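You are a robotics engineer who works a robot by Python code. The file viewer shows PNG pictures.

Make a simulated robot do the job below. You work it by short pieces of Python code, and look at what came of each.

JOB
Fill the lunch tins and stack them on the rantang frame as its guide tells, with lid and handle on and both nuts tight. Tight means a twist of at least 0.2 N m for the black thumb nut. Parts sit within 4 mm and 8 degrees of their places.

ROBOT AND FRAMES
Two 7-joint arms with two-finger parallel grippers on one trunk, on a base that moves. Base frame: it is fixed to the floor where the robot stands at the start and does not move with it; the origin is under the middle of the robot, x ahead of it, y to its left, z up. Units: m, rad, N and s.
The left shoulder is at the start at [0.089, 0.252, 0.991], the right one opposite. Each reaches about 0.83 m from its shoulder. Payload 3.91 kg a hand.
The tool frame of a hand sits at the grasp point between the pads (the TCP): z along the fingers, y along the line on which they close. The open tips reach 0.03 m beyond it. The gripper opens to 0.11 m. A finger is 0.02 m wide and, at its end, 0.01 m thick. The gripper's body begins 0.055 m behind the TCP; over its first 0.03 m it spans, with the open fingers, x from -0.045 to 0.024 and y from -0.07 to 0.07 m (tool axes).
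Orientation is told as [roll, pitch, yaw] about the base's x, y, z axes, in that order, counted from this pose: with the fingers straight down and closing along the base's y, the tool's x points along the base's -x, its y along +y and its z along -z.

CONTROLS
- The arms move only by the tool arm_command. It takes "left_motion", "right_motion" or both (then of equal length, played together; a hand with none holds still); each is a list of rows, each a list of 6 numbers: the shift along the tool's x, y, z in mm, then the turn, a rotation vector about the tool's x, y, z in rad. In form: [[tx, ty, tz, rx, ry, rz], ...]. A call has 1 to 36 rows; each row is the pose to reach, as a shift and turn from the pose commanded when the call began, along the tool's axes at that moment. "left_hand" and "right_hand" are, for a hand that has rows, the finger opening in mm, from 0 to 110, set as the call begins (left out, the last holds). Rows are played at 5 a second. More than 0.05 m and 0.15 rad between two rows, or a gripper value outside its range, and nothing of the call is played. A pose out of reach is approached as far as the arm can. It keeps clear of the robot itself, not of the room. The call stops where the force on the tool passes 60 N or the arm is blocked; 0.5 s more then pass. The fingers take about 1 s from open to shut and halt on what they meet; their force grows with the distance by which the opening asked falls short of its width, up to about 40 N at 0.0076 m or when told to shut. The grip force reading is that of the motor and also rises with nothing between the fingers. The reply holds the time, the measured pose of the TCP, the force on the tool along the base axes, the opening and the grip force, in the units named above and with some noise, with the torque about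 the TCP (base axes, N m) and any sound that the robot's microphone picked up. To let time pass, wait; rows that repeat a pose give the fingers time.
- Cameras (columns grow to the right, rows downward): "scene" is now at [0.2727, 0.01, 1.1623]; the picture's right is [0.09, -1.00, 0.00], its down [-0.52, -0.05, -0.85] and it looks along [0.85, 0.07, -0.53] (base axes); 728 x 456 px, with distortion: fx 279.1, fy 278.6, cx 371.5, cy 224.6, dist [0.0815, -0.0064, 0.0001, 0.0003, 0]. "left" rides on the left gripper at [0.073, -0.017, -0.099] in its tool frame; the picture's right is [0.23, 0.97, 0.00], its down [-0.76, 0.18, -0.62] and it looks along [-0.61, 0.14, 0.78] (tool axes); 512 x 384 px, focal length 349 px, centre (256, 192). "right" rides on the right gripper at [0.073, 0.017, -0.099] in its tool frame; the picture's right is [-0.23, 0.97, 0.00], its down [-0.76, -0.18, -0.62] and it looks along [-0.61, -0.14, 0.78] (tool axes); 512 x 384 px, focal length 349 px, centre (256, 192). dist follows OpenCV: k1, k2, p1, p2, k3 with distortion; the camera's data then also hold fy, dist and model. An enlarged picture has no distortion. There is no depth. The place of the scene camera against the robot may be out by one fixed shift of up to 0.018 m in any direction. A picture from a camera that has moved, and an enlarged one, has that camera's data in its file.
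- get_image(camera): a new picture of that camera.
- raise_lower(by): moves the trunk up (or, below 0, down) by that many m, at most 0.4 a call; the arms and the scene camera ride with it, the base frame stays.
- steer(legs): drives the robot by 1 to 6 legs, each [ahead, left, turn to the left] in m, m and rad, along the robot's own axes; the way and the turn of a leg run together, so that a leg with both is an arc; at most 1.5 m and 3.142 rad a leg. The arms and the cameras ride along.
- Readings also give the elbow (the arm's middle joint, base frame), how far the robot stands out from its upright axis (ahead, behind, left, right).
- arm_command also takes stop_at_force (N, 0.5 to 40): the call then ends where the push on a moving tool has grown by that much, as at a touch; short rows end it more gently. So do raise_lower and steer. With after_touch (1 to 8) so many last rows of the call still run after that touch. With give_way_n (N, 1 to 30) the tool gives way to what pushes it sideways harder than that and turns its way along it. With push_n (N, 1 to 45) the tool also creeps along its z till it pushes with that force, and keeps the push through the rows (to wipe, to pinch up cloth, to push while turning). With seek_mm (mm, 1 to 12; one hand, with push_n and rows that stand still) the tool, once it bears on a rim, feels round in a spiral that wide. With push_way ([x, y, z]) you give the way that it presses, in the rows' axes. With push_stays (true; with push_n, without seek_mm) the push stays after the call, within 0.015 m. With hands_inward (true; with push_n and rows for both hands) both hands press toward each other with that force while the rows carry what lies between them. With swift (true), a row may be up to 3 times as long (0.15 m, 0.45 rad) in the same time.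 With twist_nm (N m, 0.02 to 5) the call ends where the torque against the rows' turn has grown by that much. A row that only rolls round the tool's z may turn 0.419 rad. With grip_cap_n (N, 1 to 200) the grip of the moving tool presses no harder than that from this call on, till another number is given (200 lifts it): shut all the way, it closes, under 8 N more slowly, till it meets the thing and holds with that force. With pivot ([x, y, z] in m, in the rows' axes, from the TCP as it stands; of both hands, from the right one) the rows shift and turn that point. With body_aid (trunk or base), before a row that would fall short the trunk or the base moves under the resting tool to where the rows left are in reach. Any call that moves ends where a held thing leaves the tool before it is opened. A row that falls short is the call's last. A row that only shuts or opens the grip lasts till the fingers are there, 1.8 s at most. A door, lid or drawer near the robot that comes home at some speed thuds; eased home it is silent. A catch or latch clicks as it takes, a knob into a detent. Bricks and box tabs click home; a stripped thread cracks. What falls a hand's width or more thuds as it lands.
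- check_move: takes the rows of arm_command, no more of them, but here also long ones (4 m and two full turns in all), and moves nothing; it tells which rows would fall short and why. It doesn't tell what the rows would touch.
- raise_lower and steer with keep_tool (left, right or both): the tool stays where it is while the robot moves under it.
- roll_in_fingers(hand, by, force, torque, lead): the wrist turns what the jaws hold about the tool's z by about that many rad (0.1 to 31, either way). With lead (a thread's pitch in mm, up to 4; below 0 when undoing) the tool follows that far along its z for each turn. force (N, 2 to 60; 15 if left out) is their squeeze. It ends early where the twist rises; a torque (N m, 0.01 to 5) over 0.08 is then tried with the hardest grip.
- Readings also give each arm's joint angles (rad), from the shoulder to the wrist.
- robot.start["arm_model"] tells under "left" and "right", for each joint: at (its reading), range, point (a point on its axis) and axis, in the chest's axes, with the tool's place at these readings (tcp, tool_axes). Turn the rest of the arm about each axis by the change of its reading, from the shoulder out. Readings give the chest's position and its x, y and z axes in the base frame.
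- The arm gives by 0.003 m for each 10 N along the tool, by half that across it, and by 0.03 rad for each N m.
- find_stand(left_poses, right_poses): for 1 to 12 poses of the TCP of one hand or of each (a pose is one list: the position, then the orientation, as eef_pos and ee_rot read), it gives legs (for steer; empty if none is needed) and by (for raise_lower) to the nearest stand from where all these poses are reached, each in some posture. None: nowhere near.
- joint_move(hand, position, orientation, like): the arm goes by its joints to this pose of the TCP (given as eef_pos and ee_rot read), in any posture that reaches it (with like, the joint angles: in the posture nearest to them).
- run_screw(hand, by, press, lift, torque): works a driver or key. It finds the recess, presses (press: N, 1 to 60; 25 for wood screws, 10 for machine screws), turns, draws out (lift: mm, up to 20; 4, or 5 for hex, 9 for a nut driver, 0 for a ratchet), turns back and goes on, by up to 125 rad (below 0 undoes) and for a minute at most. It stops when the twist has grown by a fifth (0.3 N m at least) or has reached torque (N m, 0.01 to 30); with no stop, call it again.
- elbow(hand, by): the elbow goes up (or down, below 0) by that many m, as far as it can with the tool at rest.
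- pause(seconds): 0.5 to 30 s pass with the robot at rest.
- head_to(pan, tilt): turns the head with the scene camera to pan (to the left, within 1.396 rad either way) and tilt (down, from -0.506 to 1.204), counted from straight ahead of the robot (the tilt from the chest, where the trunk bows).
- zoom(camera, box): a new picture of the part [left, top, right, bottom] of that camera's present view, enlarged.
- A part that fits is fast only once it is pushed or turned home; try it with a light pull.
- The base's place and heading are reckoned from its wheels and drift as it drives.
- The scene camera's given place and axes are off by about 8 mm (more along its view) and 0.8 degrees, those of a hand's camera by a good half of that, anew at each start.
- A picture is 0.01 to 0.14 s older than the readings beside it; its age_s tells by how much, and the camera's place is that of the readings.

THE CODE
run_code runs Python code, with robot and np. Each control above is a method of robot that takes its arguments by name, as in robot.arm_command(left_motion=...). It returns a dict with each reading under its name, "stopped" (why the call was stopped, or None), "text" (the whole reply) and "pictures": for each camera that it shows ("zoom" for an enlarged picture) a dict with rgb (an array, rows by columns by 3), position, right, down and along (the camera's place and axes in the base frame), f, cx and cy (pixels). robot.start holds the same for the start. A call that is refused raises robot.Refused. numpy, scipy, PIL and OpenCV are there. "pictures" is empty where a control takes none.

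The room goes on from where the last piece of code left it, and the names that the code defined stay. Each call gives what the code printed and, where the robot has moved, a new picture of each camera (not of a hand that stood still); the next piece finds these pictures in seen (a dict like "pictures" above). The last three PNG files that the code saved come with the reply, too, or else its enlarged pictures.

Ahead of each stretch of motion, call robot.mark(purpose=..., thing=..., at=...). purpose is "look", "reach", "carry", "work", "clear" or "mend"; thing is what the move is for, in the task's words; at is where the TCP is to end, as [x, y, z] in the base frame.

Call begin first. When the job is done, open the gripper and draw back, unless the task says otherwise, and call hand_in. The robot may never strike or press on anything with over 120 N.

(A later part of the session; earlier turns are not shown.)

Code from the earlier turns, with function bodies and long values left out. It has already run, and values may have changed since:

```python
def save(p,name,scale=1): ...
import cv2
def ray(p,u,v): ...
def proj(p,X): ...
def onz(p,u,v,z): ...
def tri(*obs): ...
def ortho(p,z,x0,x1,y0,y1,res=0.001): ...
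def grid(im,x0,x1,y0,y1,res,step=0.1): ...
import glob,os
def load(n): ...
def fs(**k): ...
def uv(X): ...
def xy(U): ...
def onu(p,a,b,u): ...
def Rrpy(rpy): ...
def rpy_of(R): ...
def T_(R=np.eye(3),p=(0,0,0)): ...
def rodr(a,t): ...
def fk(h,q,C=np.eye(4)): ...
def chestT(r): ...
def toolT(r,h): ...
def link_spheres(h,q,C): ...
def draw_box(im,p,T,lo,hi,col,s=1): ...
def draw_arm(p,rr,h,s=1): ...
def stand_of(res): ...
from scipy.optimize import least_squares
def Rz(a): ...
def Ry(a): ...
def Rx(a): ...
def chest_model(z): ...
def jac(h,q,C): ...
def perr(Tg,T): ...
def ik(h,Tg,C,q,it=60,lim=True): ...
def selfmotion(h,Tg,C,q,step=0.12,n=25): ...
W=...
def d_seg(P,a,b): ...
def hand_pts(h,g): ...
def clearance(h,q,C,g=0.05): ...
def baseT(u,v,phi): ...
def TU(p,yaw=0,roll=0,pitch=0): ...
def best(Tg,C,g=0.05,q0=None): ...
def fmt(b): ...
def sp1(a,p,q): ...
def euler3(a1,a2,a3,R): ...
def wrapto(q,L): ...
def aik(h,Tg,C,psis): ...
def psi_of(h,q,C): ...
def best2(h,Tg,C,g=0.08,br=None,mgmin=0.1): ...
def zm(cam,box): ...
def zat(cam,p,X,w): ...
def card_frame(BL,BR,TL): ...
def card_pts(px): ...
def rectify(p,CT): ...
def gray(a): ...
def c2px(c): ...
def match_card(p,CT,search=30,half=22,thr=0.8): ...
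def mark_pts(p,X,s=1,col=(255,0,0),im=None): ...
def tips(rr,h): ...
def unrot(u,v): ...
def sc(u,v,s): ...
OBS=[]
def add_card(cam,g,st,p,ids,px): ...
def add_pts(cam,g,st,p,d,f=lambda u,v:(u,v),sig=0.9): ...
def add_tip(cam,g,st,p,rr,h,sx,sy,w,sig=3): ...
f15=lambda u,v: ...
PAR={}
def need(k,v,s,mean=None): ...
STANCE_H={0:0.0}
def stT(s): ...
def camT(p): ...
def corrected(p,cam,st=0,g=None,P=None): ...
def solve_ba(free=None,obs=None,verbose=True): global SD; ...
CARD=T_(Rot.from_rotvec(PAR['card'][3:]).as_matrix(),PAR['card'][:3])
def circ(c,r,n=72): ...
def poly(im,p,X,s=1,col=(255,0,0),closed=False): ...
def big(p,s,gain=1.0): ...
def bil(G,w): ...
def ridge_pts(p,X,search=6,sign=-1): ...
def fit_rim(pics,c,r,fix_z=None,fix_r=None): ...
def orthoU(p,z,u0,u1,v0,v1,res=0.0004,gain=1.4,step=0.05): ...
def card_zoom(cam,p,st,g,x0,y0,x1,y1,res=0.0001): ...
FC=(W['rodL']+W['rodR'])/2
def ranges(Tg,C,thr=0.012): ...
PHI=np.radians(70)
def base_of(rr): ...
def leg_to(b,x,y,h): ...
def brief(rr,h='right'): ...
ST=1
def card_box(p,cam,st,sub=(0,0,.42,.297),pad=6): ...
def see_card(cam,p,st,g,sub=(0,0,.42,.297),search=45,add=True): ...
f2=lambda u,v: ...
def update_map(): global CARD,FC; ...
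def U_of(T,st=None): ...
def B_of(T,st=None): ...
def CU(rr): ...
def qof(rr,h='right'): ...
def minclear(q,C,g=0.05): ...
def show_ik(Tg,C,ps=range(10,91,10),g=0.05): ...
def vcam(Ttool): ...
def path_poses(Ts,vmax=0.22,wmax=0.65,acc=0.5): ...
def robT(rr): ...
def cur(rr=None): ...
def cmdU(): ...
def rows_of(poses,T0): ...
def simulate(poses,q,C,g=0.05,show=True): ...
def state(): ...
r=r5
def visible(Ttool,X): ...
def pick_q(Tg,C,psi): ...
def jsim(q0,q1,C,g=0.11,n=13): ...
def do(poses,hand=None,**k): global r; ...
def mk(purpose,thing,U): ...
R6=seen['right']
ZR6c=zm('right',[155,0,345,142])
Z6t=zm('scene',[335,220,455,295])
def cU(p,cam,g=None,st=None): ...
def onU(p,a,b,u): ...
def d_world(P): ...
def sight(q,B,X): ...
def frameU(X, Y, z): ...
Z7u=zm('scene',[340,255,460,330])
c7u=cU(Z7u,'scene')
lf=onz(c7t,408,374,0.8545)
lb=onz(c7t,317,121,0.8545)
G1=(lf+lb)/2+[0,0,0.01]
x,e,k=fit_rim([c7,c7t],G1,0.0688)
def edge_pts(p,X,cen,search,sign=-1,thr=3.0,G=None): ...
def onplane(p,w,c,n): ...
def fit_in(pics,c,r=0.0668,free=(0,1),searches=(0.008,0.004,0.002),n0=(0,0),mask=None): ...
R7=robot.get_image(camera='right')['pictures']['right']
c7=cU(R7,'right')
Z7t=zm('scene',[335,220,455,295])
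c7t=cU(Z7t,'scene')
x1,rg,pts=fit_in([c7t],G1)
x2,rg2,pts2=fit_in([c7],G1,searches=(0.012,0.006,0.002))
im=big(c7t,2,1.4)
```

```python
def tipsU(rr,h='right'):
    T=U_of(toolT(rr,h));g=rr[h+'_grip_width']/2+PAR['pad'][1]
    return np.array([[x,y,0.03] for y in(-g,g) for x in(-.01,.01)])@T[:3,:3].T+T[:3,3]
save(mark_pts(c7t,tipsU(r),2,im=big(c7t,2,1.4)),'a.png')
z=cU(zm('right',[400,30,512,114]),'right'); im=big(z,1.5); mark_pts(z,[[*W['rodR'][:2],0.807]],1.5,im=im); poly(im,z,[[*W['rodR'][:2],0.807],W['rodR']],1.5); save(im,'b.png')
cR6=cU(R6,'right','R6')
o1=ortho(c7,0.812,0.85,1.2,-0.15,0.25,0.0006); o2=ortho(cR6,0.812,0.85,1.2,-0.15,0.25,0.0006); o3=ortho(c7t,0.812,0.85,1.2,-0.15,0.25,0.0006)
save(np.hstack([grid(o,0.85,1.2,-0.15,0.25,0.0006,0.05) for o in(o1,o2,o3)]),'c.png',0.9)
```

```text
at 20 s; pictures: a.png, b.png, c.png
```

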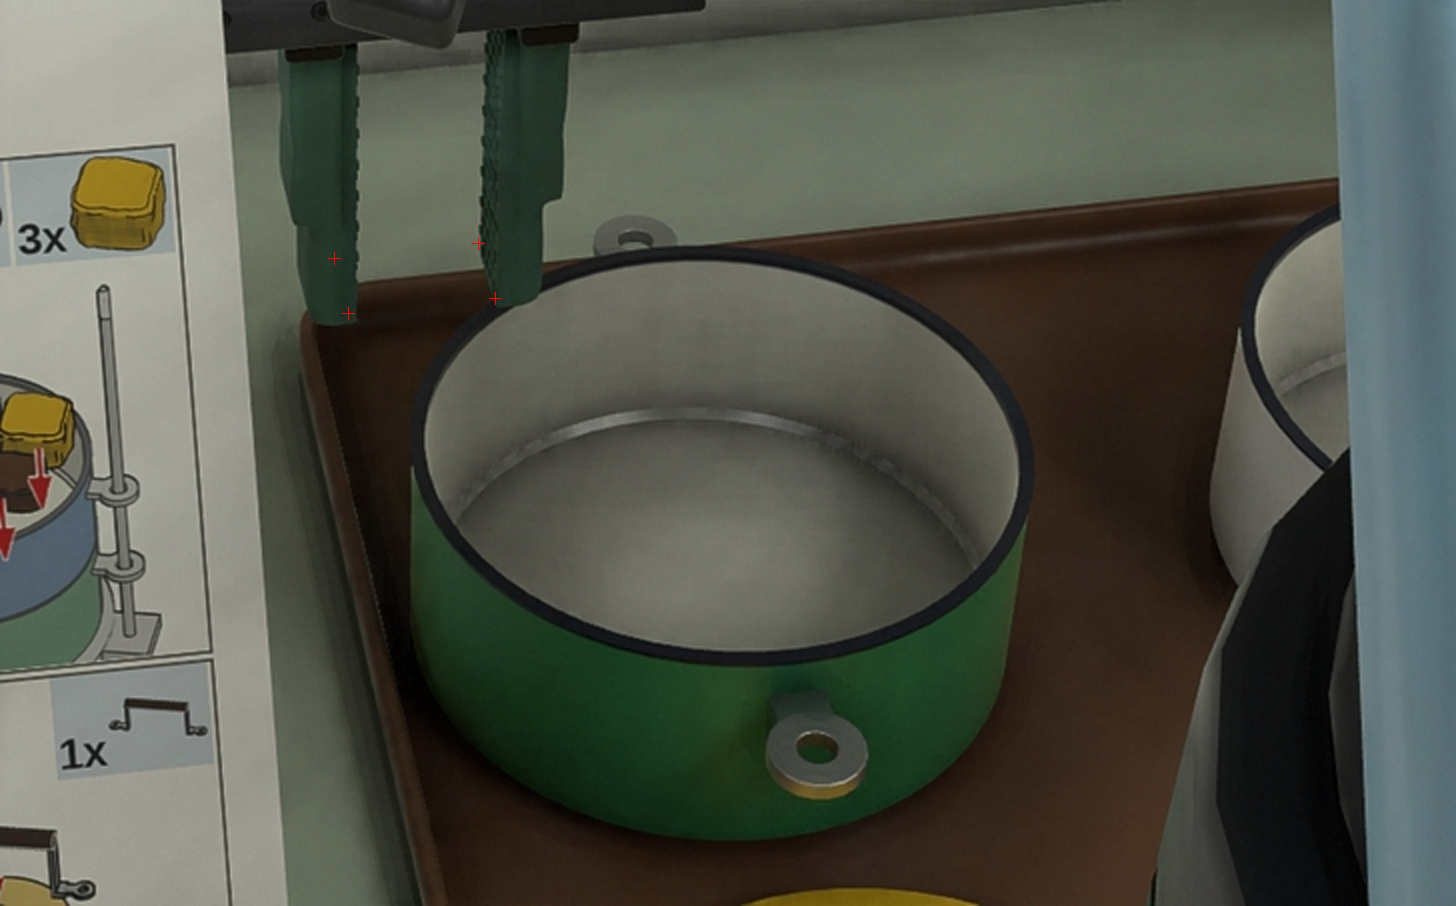

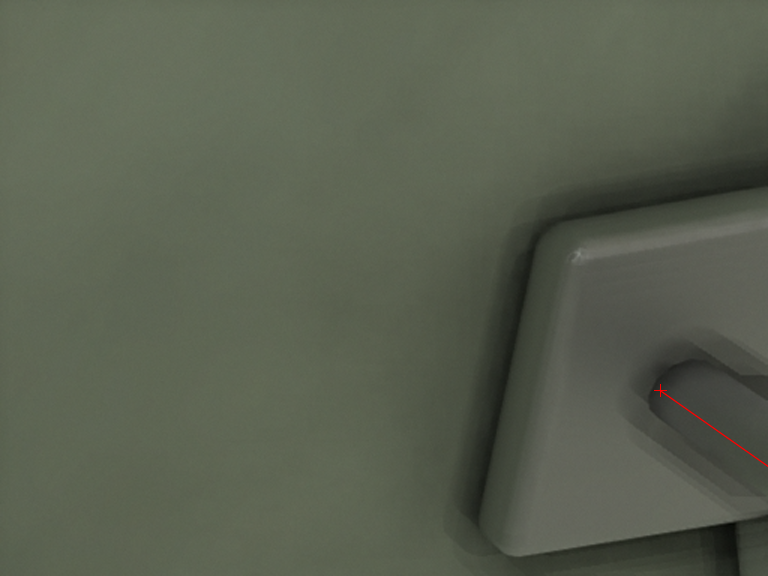

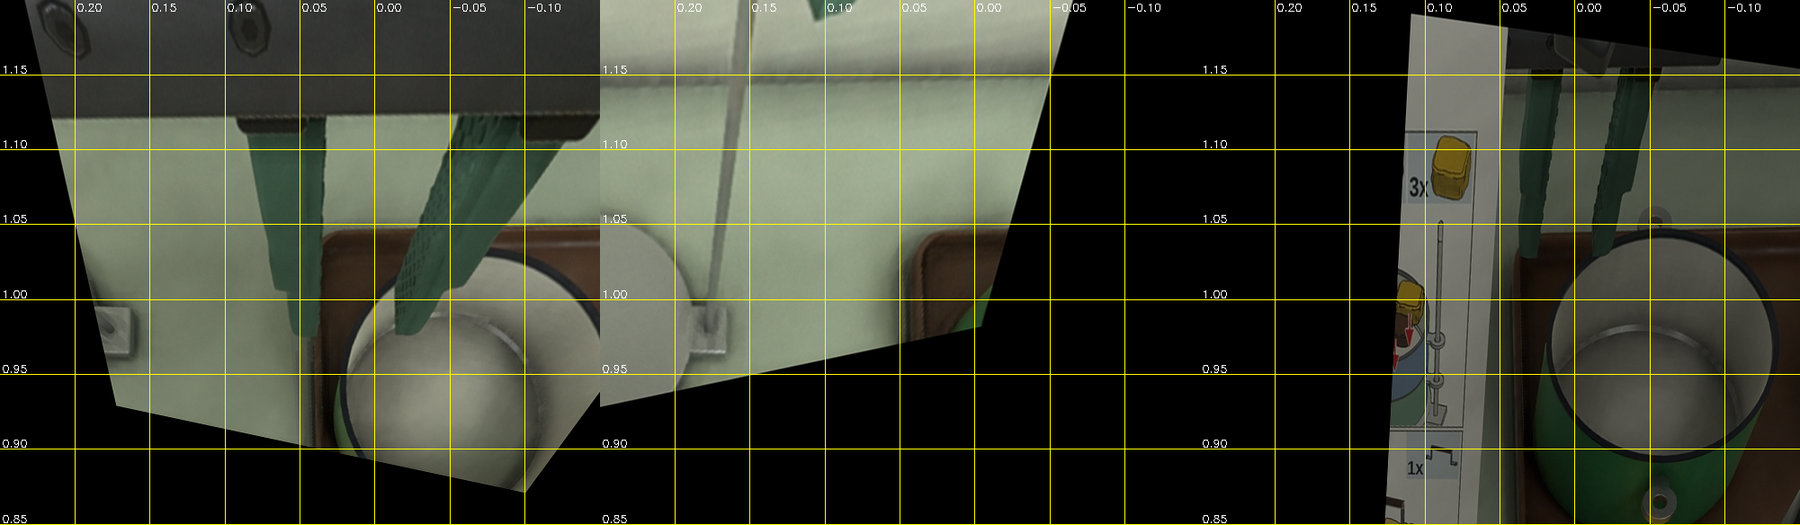

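```python
r=robot.pause(seconds=0.5); brief(r)
R7=robot.get_image(camera='right')['pictures']['right']; c7=cU(R7,'right'); Z7t=zm('scene',[335,225,455,300]); c7t=cU(Z7t,'scene')
x1,rg,pts=fit_in([c7t],G1,searches=(0.02,0.008,0.004,0.002)); x2,rg2,pts2=fit_in([c7],x1[:3],searches=(0.012,0.006,0.002))
im=big(c7,2); poly(im,c7,rg,2); poly(im,c7,rg2,2,(0,255,255)); save(im,'a.png')
im=big(c7t,2,1.4); poly(im,c7t,rg,2); poly(im,c7t,rg2,2,(0,255,255)); save(im,'b.png')
```

```text
t 20.2 stopped None | tcp [0.8911, 0.3076, 0.9244] [0.006, -0.005, 0.334] F [0.4, 0.0, -0.1] Tq [-0.01, 0.02, 0.01] grip 0.0303 0.1 q [1.962, 1.957, -1.822, 1.639, 1.543, -1.346, 0.887] base [0.1925, 0.1072, 1.53]
   fit [ 0.9099 -0.0413  0.8645  0.0668  0.      0.    ] med 0.31 n [180]
   fit [ 0.9141 -0.0405  0.8645  0.0668  0.      0.    ] med 0.12 n [79]
at 20 s; pictures: scene, a.png, b.png
```

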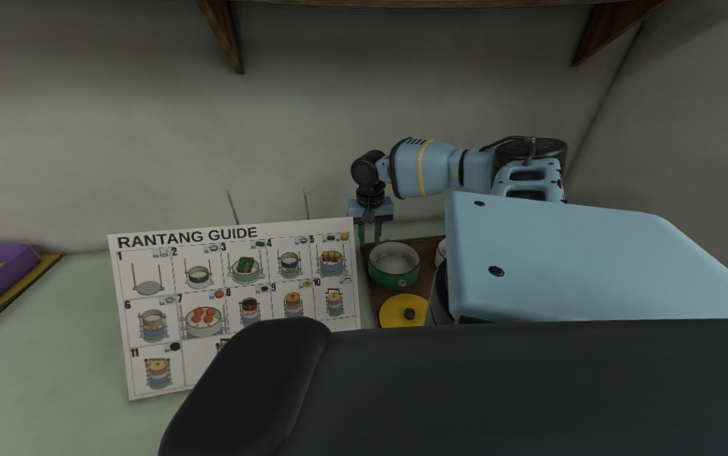

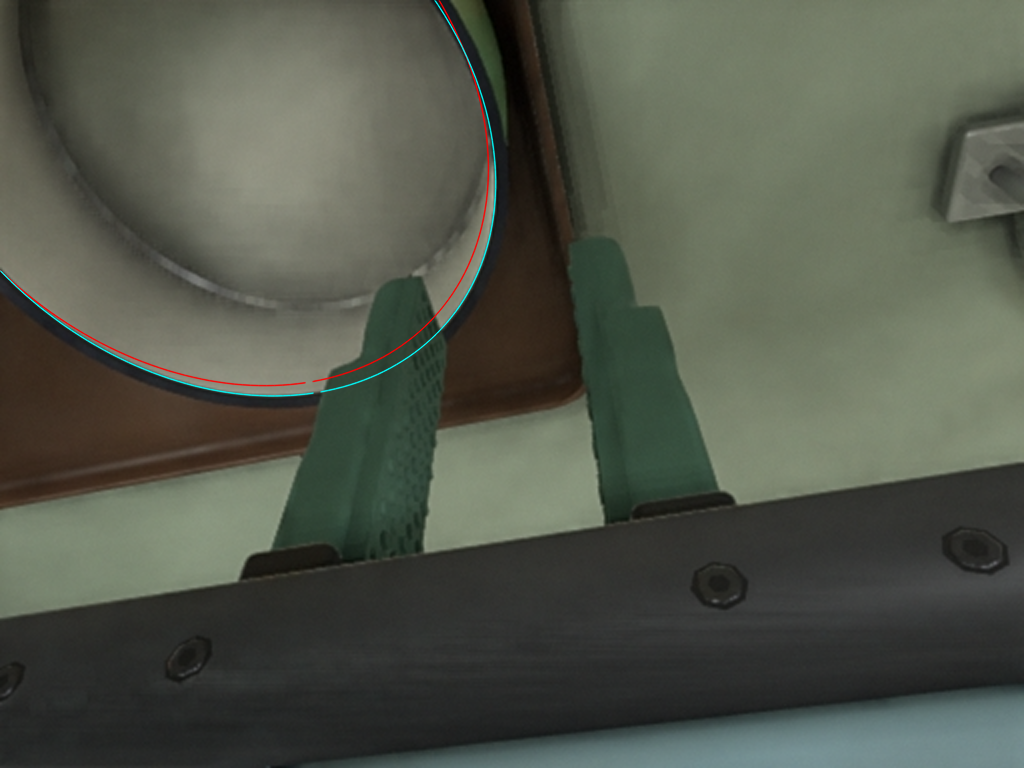

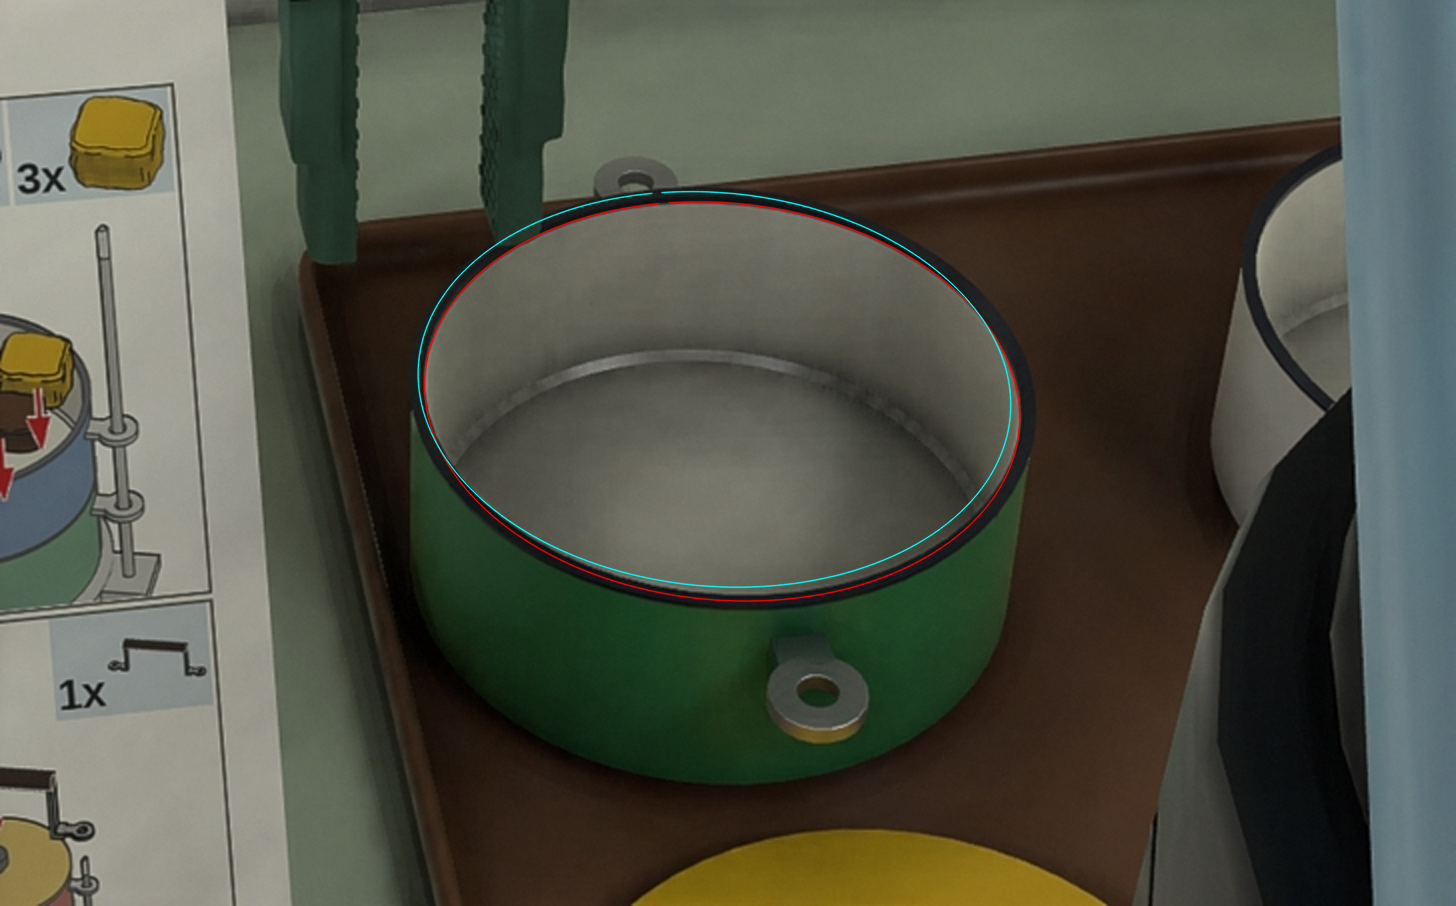

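```python
r7=r
ZR7f=zm('right',[180,105,320,210]); ZR7r=zm('right',[440,45,512,125]); Z7g=see_card('scene',robot.get_image(camera='scene')['pictures']['scene'],ST,'S7'); Z7f=zm('scene',[345,200,405,250])
save(big(ZR7f,2.5,1.3),'a.png'); save(big(Z7f,2,1.6),'b.png'); save(ZR7r,'c.png',2)
```

```text
scene S7 card matches 92
at 20 s; pictures: a.png, b.png, c.png
```

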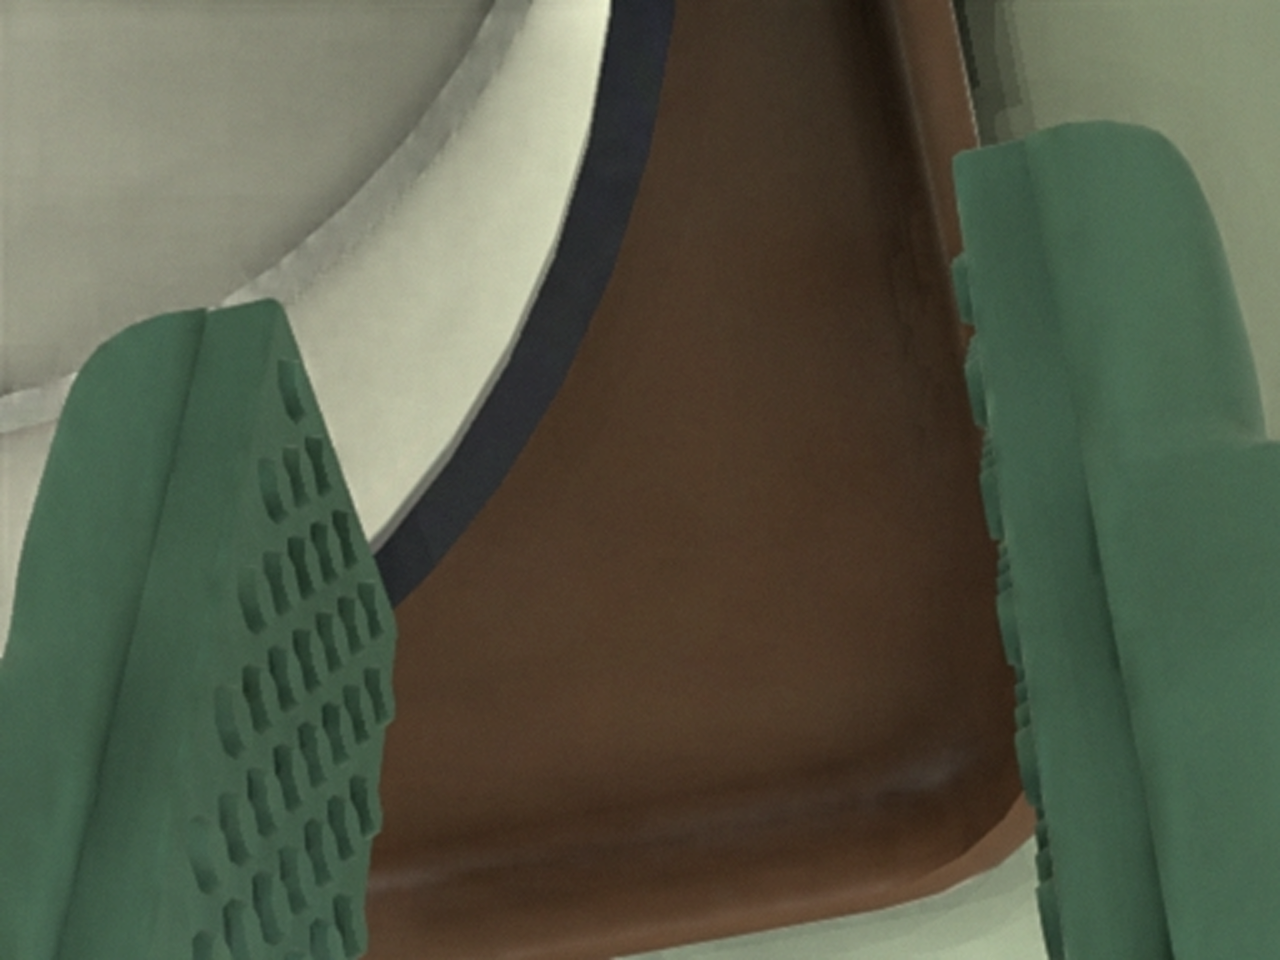

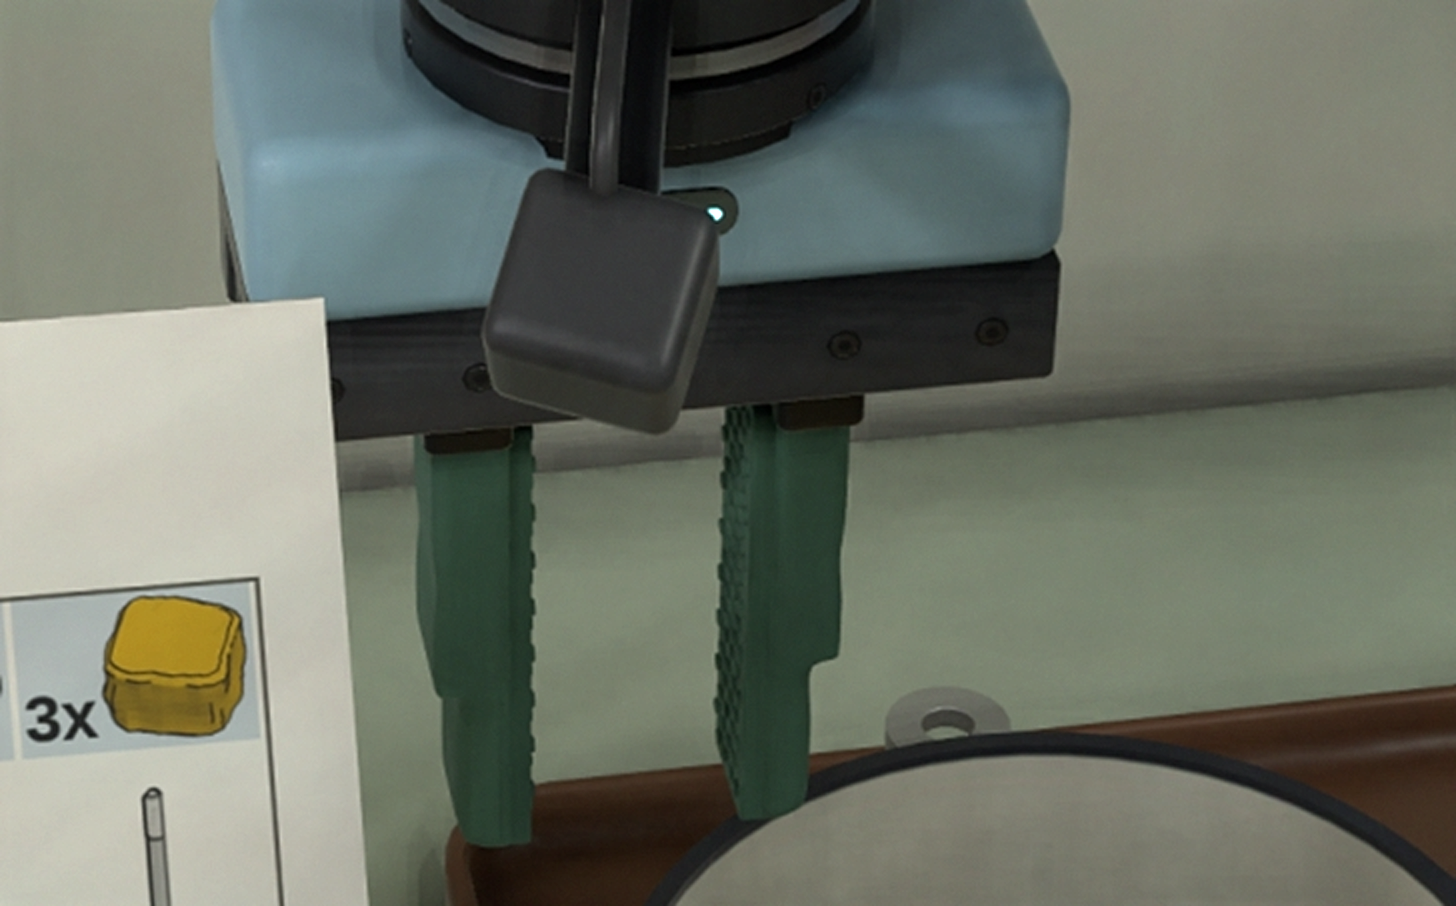

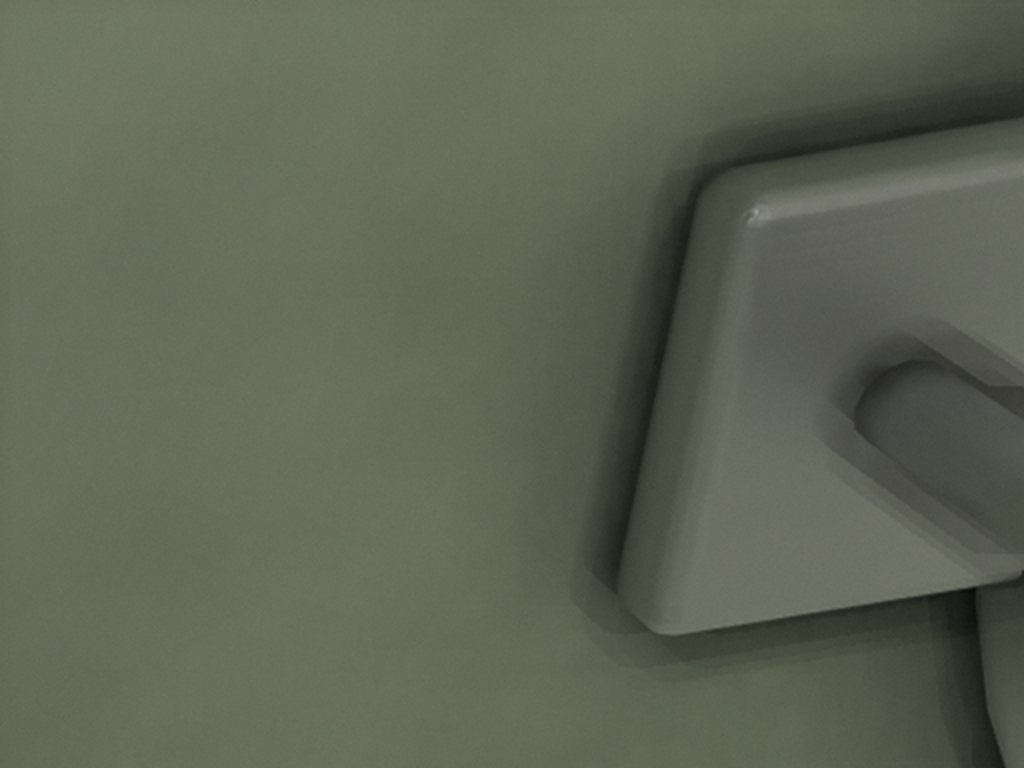

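```python
f25=lambda u,v:sc(u,v,2.5)
for sx,sy,w in[(1,-1,(277,297)),(-1,-1,(398,632)),(1,1,(953,152))]: add_tip('right',None,ST,ZR7f,r7,'right',sx,sy,f25(*w),2)
for sx,sy,w in[(1,1,(530,843)),(1,-1,(740,819)),(-1,-1,(718,742))]: add_tip('scene','S7',ST,Z7f,r7,'right',sx,sy,f2(*w),2)
add_pts('right','R7',ST,ZR7r,dict(footR=(910,413)),f2,2.5); add_pts('right','R6',ST,ZR6c,dict(footR=(103,136)),f15,1)
solve_ba(); update_map(); print('footR',uv(PAR[('p','footR')]))
c7=cU(R7,'right','R7'); c7t=cU(Z7t,'scene','S7')
for z in(0.8645,0.863):
    x1,rg,pts=fit_in([c7t],[0.911,-0.041,z]); x2,rg2,pts2=fit_in([c7],[0.914,-0.041,z])
lf=onz(c7t,*f2(818,690),0.8545); lb=onz(c7t,*f2(635,182),0.8545); print(lf,lb,(lf+lb)/2,np.linalg.norm(lf-lb),np.arctan2(*(lb-lf)[[1,0]]))
state()
```

```text
rms 0.64 n 1223 bad []
scene [ -5.   -6.9  -3.7   6.   -0.7 -14.8] +- [0.4 3.4 2.2 0.6 0.8 0.6]
shift [ 3.6  2.  -4.3] +- [0.3 0.4 4.1]
pad [ 9.8  1.2 30. ] +- [0.1 0.1 0.7]
left [-4.3  2.1  3.4  1.3 -5.1  3.7] +- [0.2 0.5 0.6 1.2 1.1 0.9]
right [ 1.  -3.6 -5.3  2.7  5.5  0.7] +- [0.2 0.5 0.6 1.  1.  0.9]
('st', 1) [ -0.7   3.3 -11.5] +- [0.6 0.6 0.7]
rods [0.9878 0.3508 1.0566] [0.9834 0.1784 1.0567] 0.1725 [1.  0.6 0.9] card top [0.8252 0.0758 1.0646]
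footR [0.9827 0.1788 0.8087]
   fit [ 0.9128 -0.042   0.8645  0.0668  0.      0.    ] med 0.3 n [180]
   fit [ 0.9131 -0.0408  0.8645  0.0668  0.      0.    ] med 0.26 n [74]
   fit [ 0.9147 -0.0425  0.863   0.0668  0.      0.    ] med 0.35 n [180]
   fit [ 0.9145 -0.0414  0.863   0.0668  0.      0.    ] med 0.15 n [80]
[ 0.82869915 -0.04403163  0.8545    ] [ 1.00094378 -0.04103056  0.8545    ] [ 0.91482147 -0.0425311   0.8545    ] 0.1722707718089359 0.017421485414067413
  U tcp [0.9428 0.0231 0.9244] rpy [ 0.006 -0.005  0.023] psi 81 clear ('guide', 0.036, 'hand')
at 20 s; pictures: none, as the robot has not moved
```

```python
ga=0.0174; GC=np.array([0.9145,-0.042]); GP=np.array([GC[0]-0.0682*np.sin(ga),GC[1]+0.0682*np.cos(ga),0.873])
mk('reach','green tin',GP)
ps=path_poses([cur(),TU((GP[0]+0.003,GP[1],0.905),ga),TU(GP,ga)],vmax=0.12,acc=0.3); print(len(ps)); simulate(ps,qof(r),CU(r),0.03)
do(ps,hand=22)
```

```text
5
 sim end q [ 1.94  1.95 -1.97  1.72  1.51 -1.19  0.98] psi 75 worst ('guide', 0.025, 'hand', 1)
t 21.7 stopped None | tcp [0.8637, 0.3017, 0.8739] [-0.002, -0.001, 0.327] F [0.1, -0.4, -0.2] Tq [0.0, -0.02, 0.04] grip 0.0219 0.1 q [1.948, 1.953, -1.976, 1.716, 1.501, -1.19, 0.984] base [0.1925, 0.1072, 1.53]
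   > right joints allow a turn about the tool's z of: [1.92, -3.84]
  U tcp [0.9149 0.0259 0.8739] rpy [-0.002 -0.001  0.016] psi 75 clear ('guide', 0.034, 'hand')
at 22 s; pictures: scene, right
```

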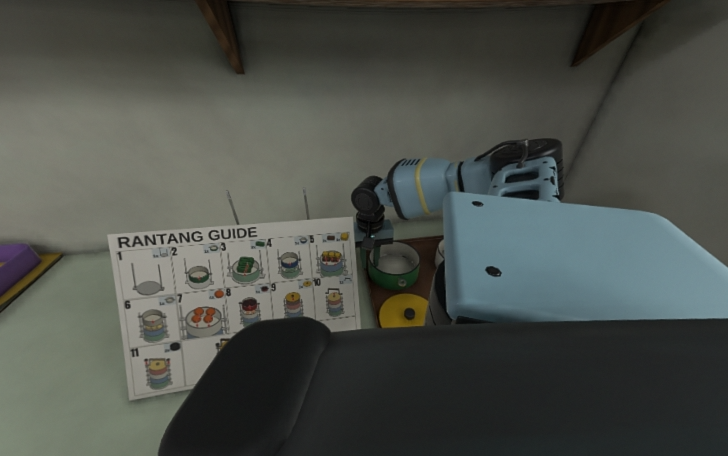

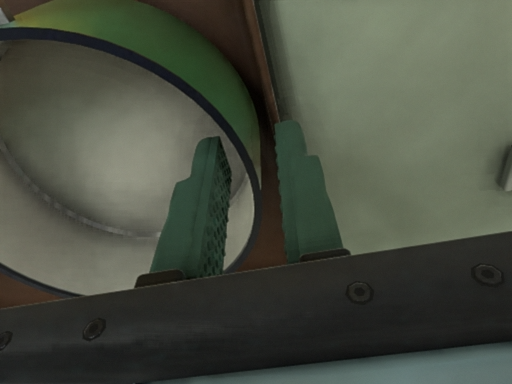

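```python
c8=cU(seen['right'],'right')
x,rg,pts=fit_in([c8],[0.9145,-0.042,0.863],free=(0,1,2),searches=(0.003,0.002))
GP=np.array([x[0]-0.0682*np.sin(ga),x[1]+0.0682*np.cos(ga),0.8735]); print(GP)
if np.linalg.norm(GP-cur()[:3,3])<0.004: do([TU(GP,ga)],hand=0)
```

```text
fit [ 0.9155 -0.042   0.8631  0.0668  0.      0.    ] med 0.14 n [90]
[0.91431877 0.02616583 0.8735    ]
t 22.2 stopped None | tcp [0.8642, 0.3017, 0.8738] [0.002, 0.007, 0.326] F [1.0, 0.6, 0.8] Tq [-0.02, -0.09, 0.02] grip 0.0046 39.7 q [1.95, 1.951, -1.976, 1.707, 1.513, -1.194, 0.974] base [0.1925, 0.1072, 1.53]
   > right joints allow a turn about the tool's z of: [1.92, -3.84]
  U tcp [0.9153 0.0257 0.8738] rpy [0.002 0.007 0.015] psi 75 clear ('guide', 0.035, 'hand')
at 22 s; pictures: scene, right
```

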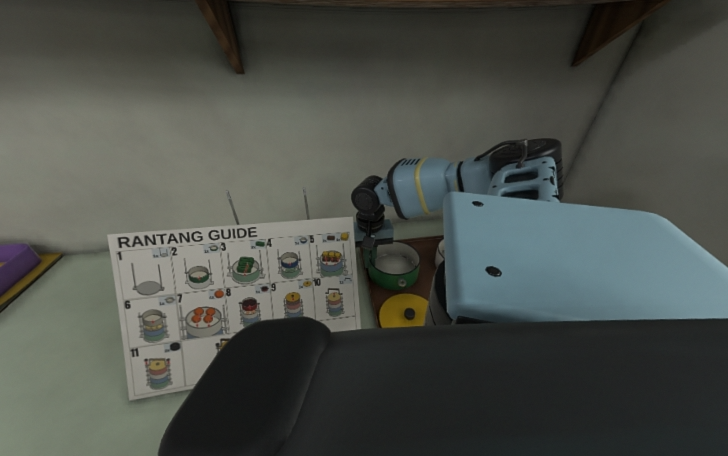

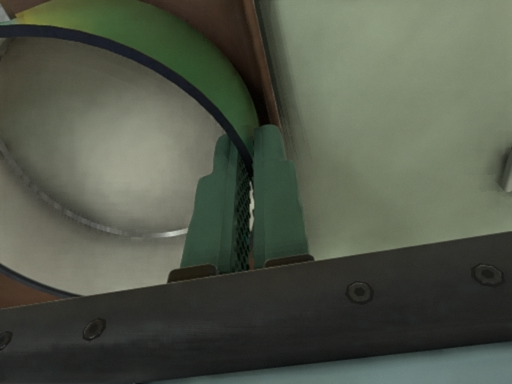

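```python
FA=-np.arctan2(*(W['rodL']-W['rodR'])[[0,1]])
mk('carry','green tin',frameU(0,-0.0685,0.875))
ps=path_poses([cur(),TU((0.925,0.018,0.93),ga),TU((0.935,0.0,1.04),0.7),TU((0.915,0.003,1.138),FA+np.pi/2)],vmax=0.2,wmax=0.68); print(len(ps)); simulate(ps,qof(r),CU(r),0.005)
t=robot.check_move(right_motion=rows_of(ps,cur()))['text']; print(t)
if t.startswith('every'): do(ps)
```

```text
15
 sim end q [ 1.98  1.98 -1.18  1.7   1.61 -2.   -0.6 ] psi 109 worst ('shelf', 0.014, 'wrist', 14)
every row is in reach
t 25.8 stopped None | tcp [0.867, 0.2804, 1.137] [-0.005, 0.005, 1.858] F [0.1, -0.1, -1.3] Tq [-0.04, 0.09, 0.03] grip 0.0045 40.2 q [1.564, 2.086, -1.014, 1.723, 1.778, -1.777, -0.618] base [0.1925, 0.1072, 1.53]
   > right joints allow a turn about the tool's z of: [4.014, -2.269]
  U tcp [0.9115 0.0046 1.137 ] rpy [-0.005  0.005  1.547] psi 92 clear ('shelf', 0.016, 'wrist')
at 26 s; pictures: scene, right
```

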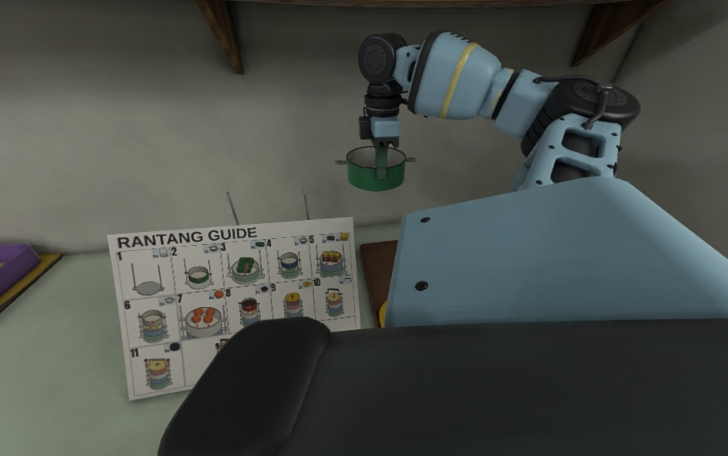

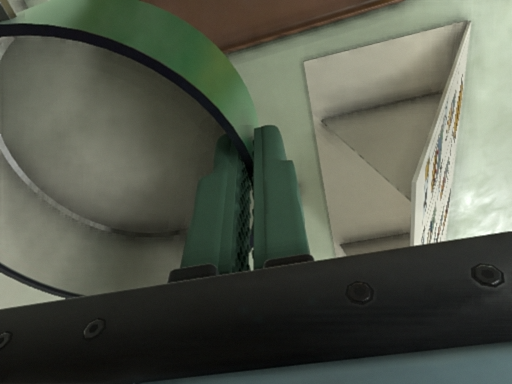

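```python
r9=r; S9=seen['scene']; R9=seen['right']; Z9g=see_card('scene',S9,ST,'S9'); solve_ba(free=lambda k:k==('g','S9'),obs=[o for o in OBS if o[1]=='S9'])
Z9=zm('scene',[325,132,425,195]); c9=cU(Z9,'scene','S9'); h9=cU(R9,'right')
T=cur(); c0=(T@[0,-0.0682,0.0107,1])[:3]
x,rg,_=fit_in([h9],c0,free=(0,1,2,4,5),searches=(0.003,0.002,0.001))
print('rim in tool',(np.linalg.inv(T)@np.r_[x[:3],1])[:3].round(4),'normal',(T[:3,:3].T@np.array([x[4],x[5],1])).round(4))
im=big(c9,2,1.4); poly(im,c9,rg,2); L=np.array([(T@[s*0.0862,-0.0682,0.0107+0.009,1])[:3] for s in(1,-1)]); mark_pts(c9,L,2,im=im); mark_pts(c9,tipsU(r),2,(0,255,255),im=im); save(im,'a.png')
im=big(h9,2); poly(im,h9,rg,2); save(im,'b.png')
```

```text
scene S9 card matches 91
rms 0.31 n 91 bad []
   fit [9.7930e-01 1.0000e-04 1.1269e+00 6.6800e-02 1.0700e-02 1.0600e-02] med 0.11 n [66]
rim in tool [ 0.0028 -0.0679  0.0105] normal [-0.0059 -0.0155 -1.    ]
at 26 s; pictures: a.png, b.png
```

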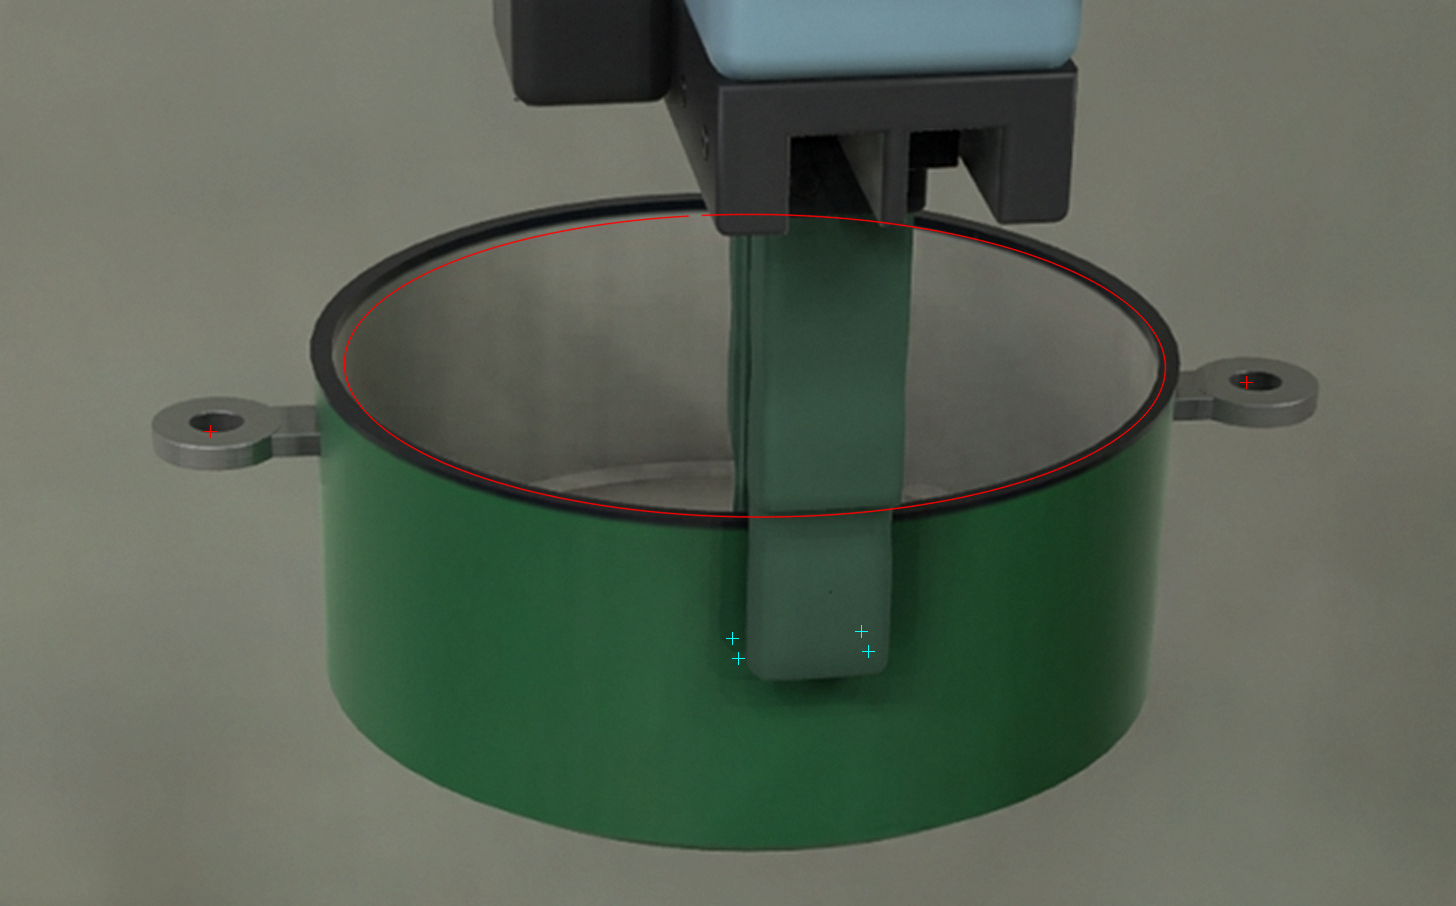

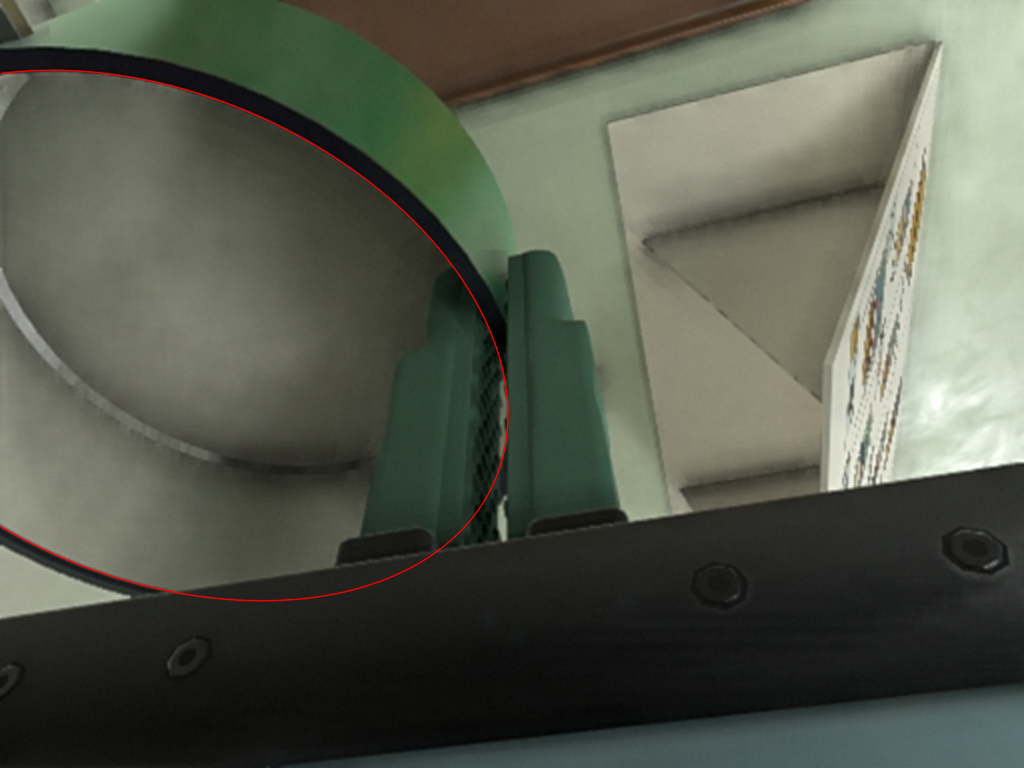

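```python
def baseU(rr=None):
    B=U_of(robT(r if rr is None else rr)); return np.array([B[0,3],B[1,3],np.arctan2(B[1,0],B[0,0])])
def new_stance():
    global ST
    old=PAR[('st',ST)].copy(); ST+=1; STANCE_H[ST]=base_of(r)[2]; need(('st',ST),old,[.02,.02,.02])
NG=[100]
def reloc(cams=('scene',),quiet=False):
    NG[0]+=1; gs={}
    for cam in cams:
        g=cam[0].upper()+str(NG[0]); gs[cam]=g; p=robot.get_image(camera=cam)['pictures'][cam]; see_card(cam,p,ST,g)
    obs=[o for o in OBS if o[2]==ST]
    if obs: solve_ba(free=lambda k:k==('st',ST) or (k[0]=='g' and not isinstance(k,str)),obs=obs)
    print('  base',baseU().round(4)); return gs
def drive(u,v,phi=PHI,cams=('scene',)):
    global r
    leg=leg_to(baseU(),u,v,phi); print('leg',np.round(leg,4))
    r=robot.steer(legs=[leg]); brief(r); new_stance(); gs=reloc(cams); state(); return gs
print(baseU())
b=baseU(); tgt=frameU(0.002,-0.068,0); d=tgt[:2]-cur()[:2,3]; print(d)
gs=drive(0.215,b[1]+d[1],b[2])
```

```text
[0.21635482 0.04643039 1.21852442]
[0.00609213 0.25974883]
leg [0.2433 0.0909 0.    ]
t 28.3 stopped None | tcp [0.7843, 0.5207, 1.1362] [-0.001, 0.002, 1.855] F [0.3, 0.7, -1.8] Tq [-0.01, 0.11, 0.05] grip 0.0045 39.7 q [1.566, 2.086, -1.016, 1.719, 1.78, -1.775, -0.62] base [0.1082, 0.3478, 1.53]
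scene S101 card matches 54
rms 0.49 n 54 bad []
('st', 2) [  1.3   5.5 -10.3] +- [1.  1.1 1.4]
  base [0.2121 0.3031 1.2197]
  U tcp [0.9087 0.2613 1.1362] rpy [-1.000e-03  2.000e-03  1.545e+00] psi 92 clear ('shelf', 0.016, 'wrist')
at 28 s; pictures: scene, right, left, 118_zoom.png
```

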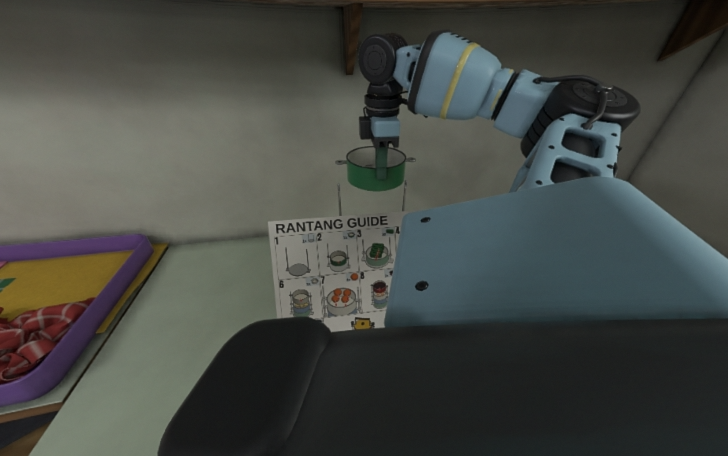

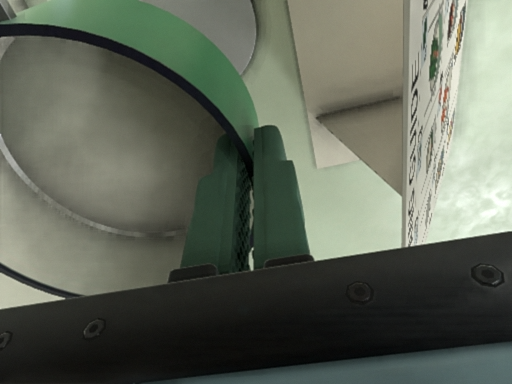

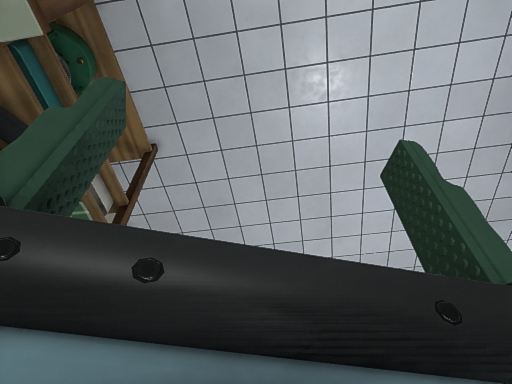

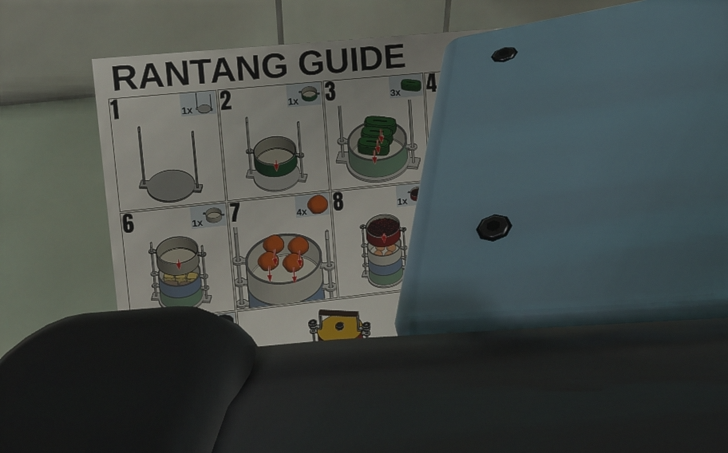

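```python
r10=r; g=gs['scene']; Z10=zm('scene',[326,140,426,203]); c10=cU(Z10,'scene',g); h10=cU(seen['right'],'right')
im=big(c10,2,1.4); mark_pts(c10,[W['rodL'],W['rodR']],2,im=im); save(im,'a.png')
print((proj(c10,[W['rodL'],W['rodR']])+.5)*2-.5)
ZR10=zm('right',[0,0,86,64]); old=load([f[5:-4] for f in sorted(glob.glob('pics/*_right.png'))][-4]); print([f for f in sorted(glob.glob('pics/*_right.png'))][-6:])
save(np.hstack([big(dict(rgb=old['rgb'][:64,:86]),8),big(dict(rgb=h10['rgb'][:64,:86]),8)]),'b.png')
im=big(h10,2); poly(im,h10,circ([*FC[:2],0.8087],0.077),2); poly(im,h10,[uv((CARD@[x,.297,0,1])[:3]) for x in np.linspace(0,.42,9)],2); save(im,'c.png')
```

```text
[[ 183.72675453  625.9123872 ]
 [1155.44525665  576.38605559]]
['pics/099_right.png', 'pics/101_right.png', 'pics/108_right.png', 'pics/110_right.png', 'pics/113_right.png', 'pics/119_right.png']
at 28 s; pictures: a.png, b.png, c.png
```

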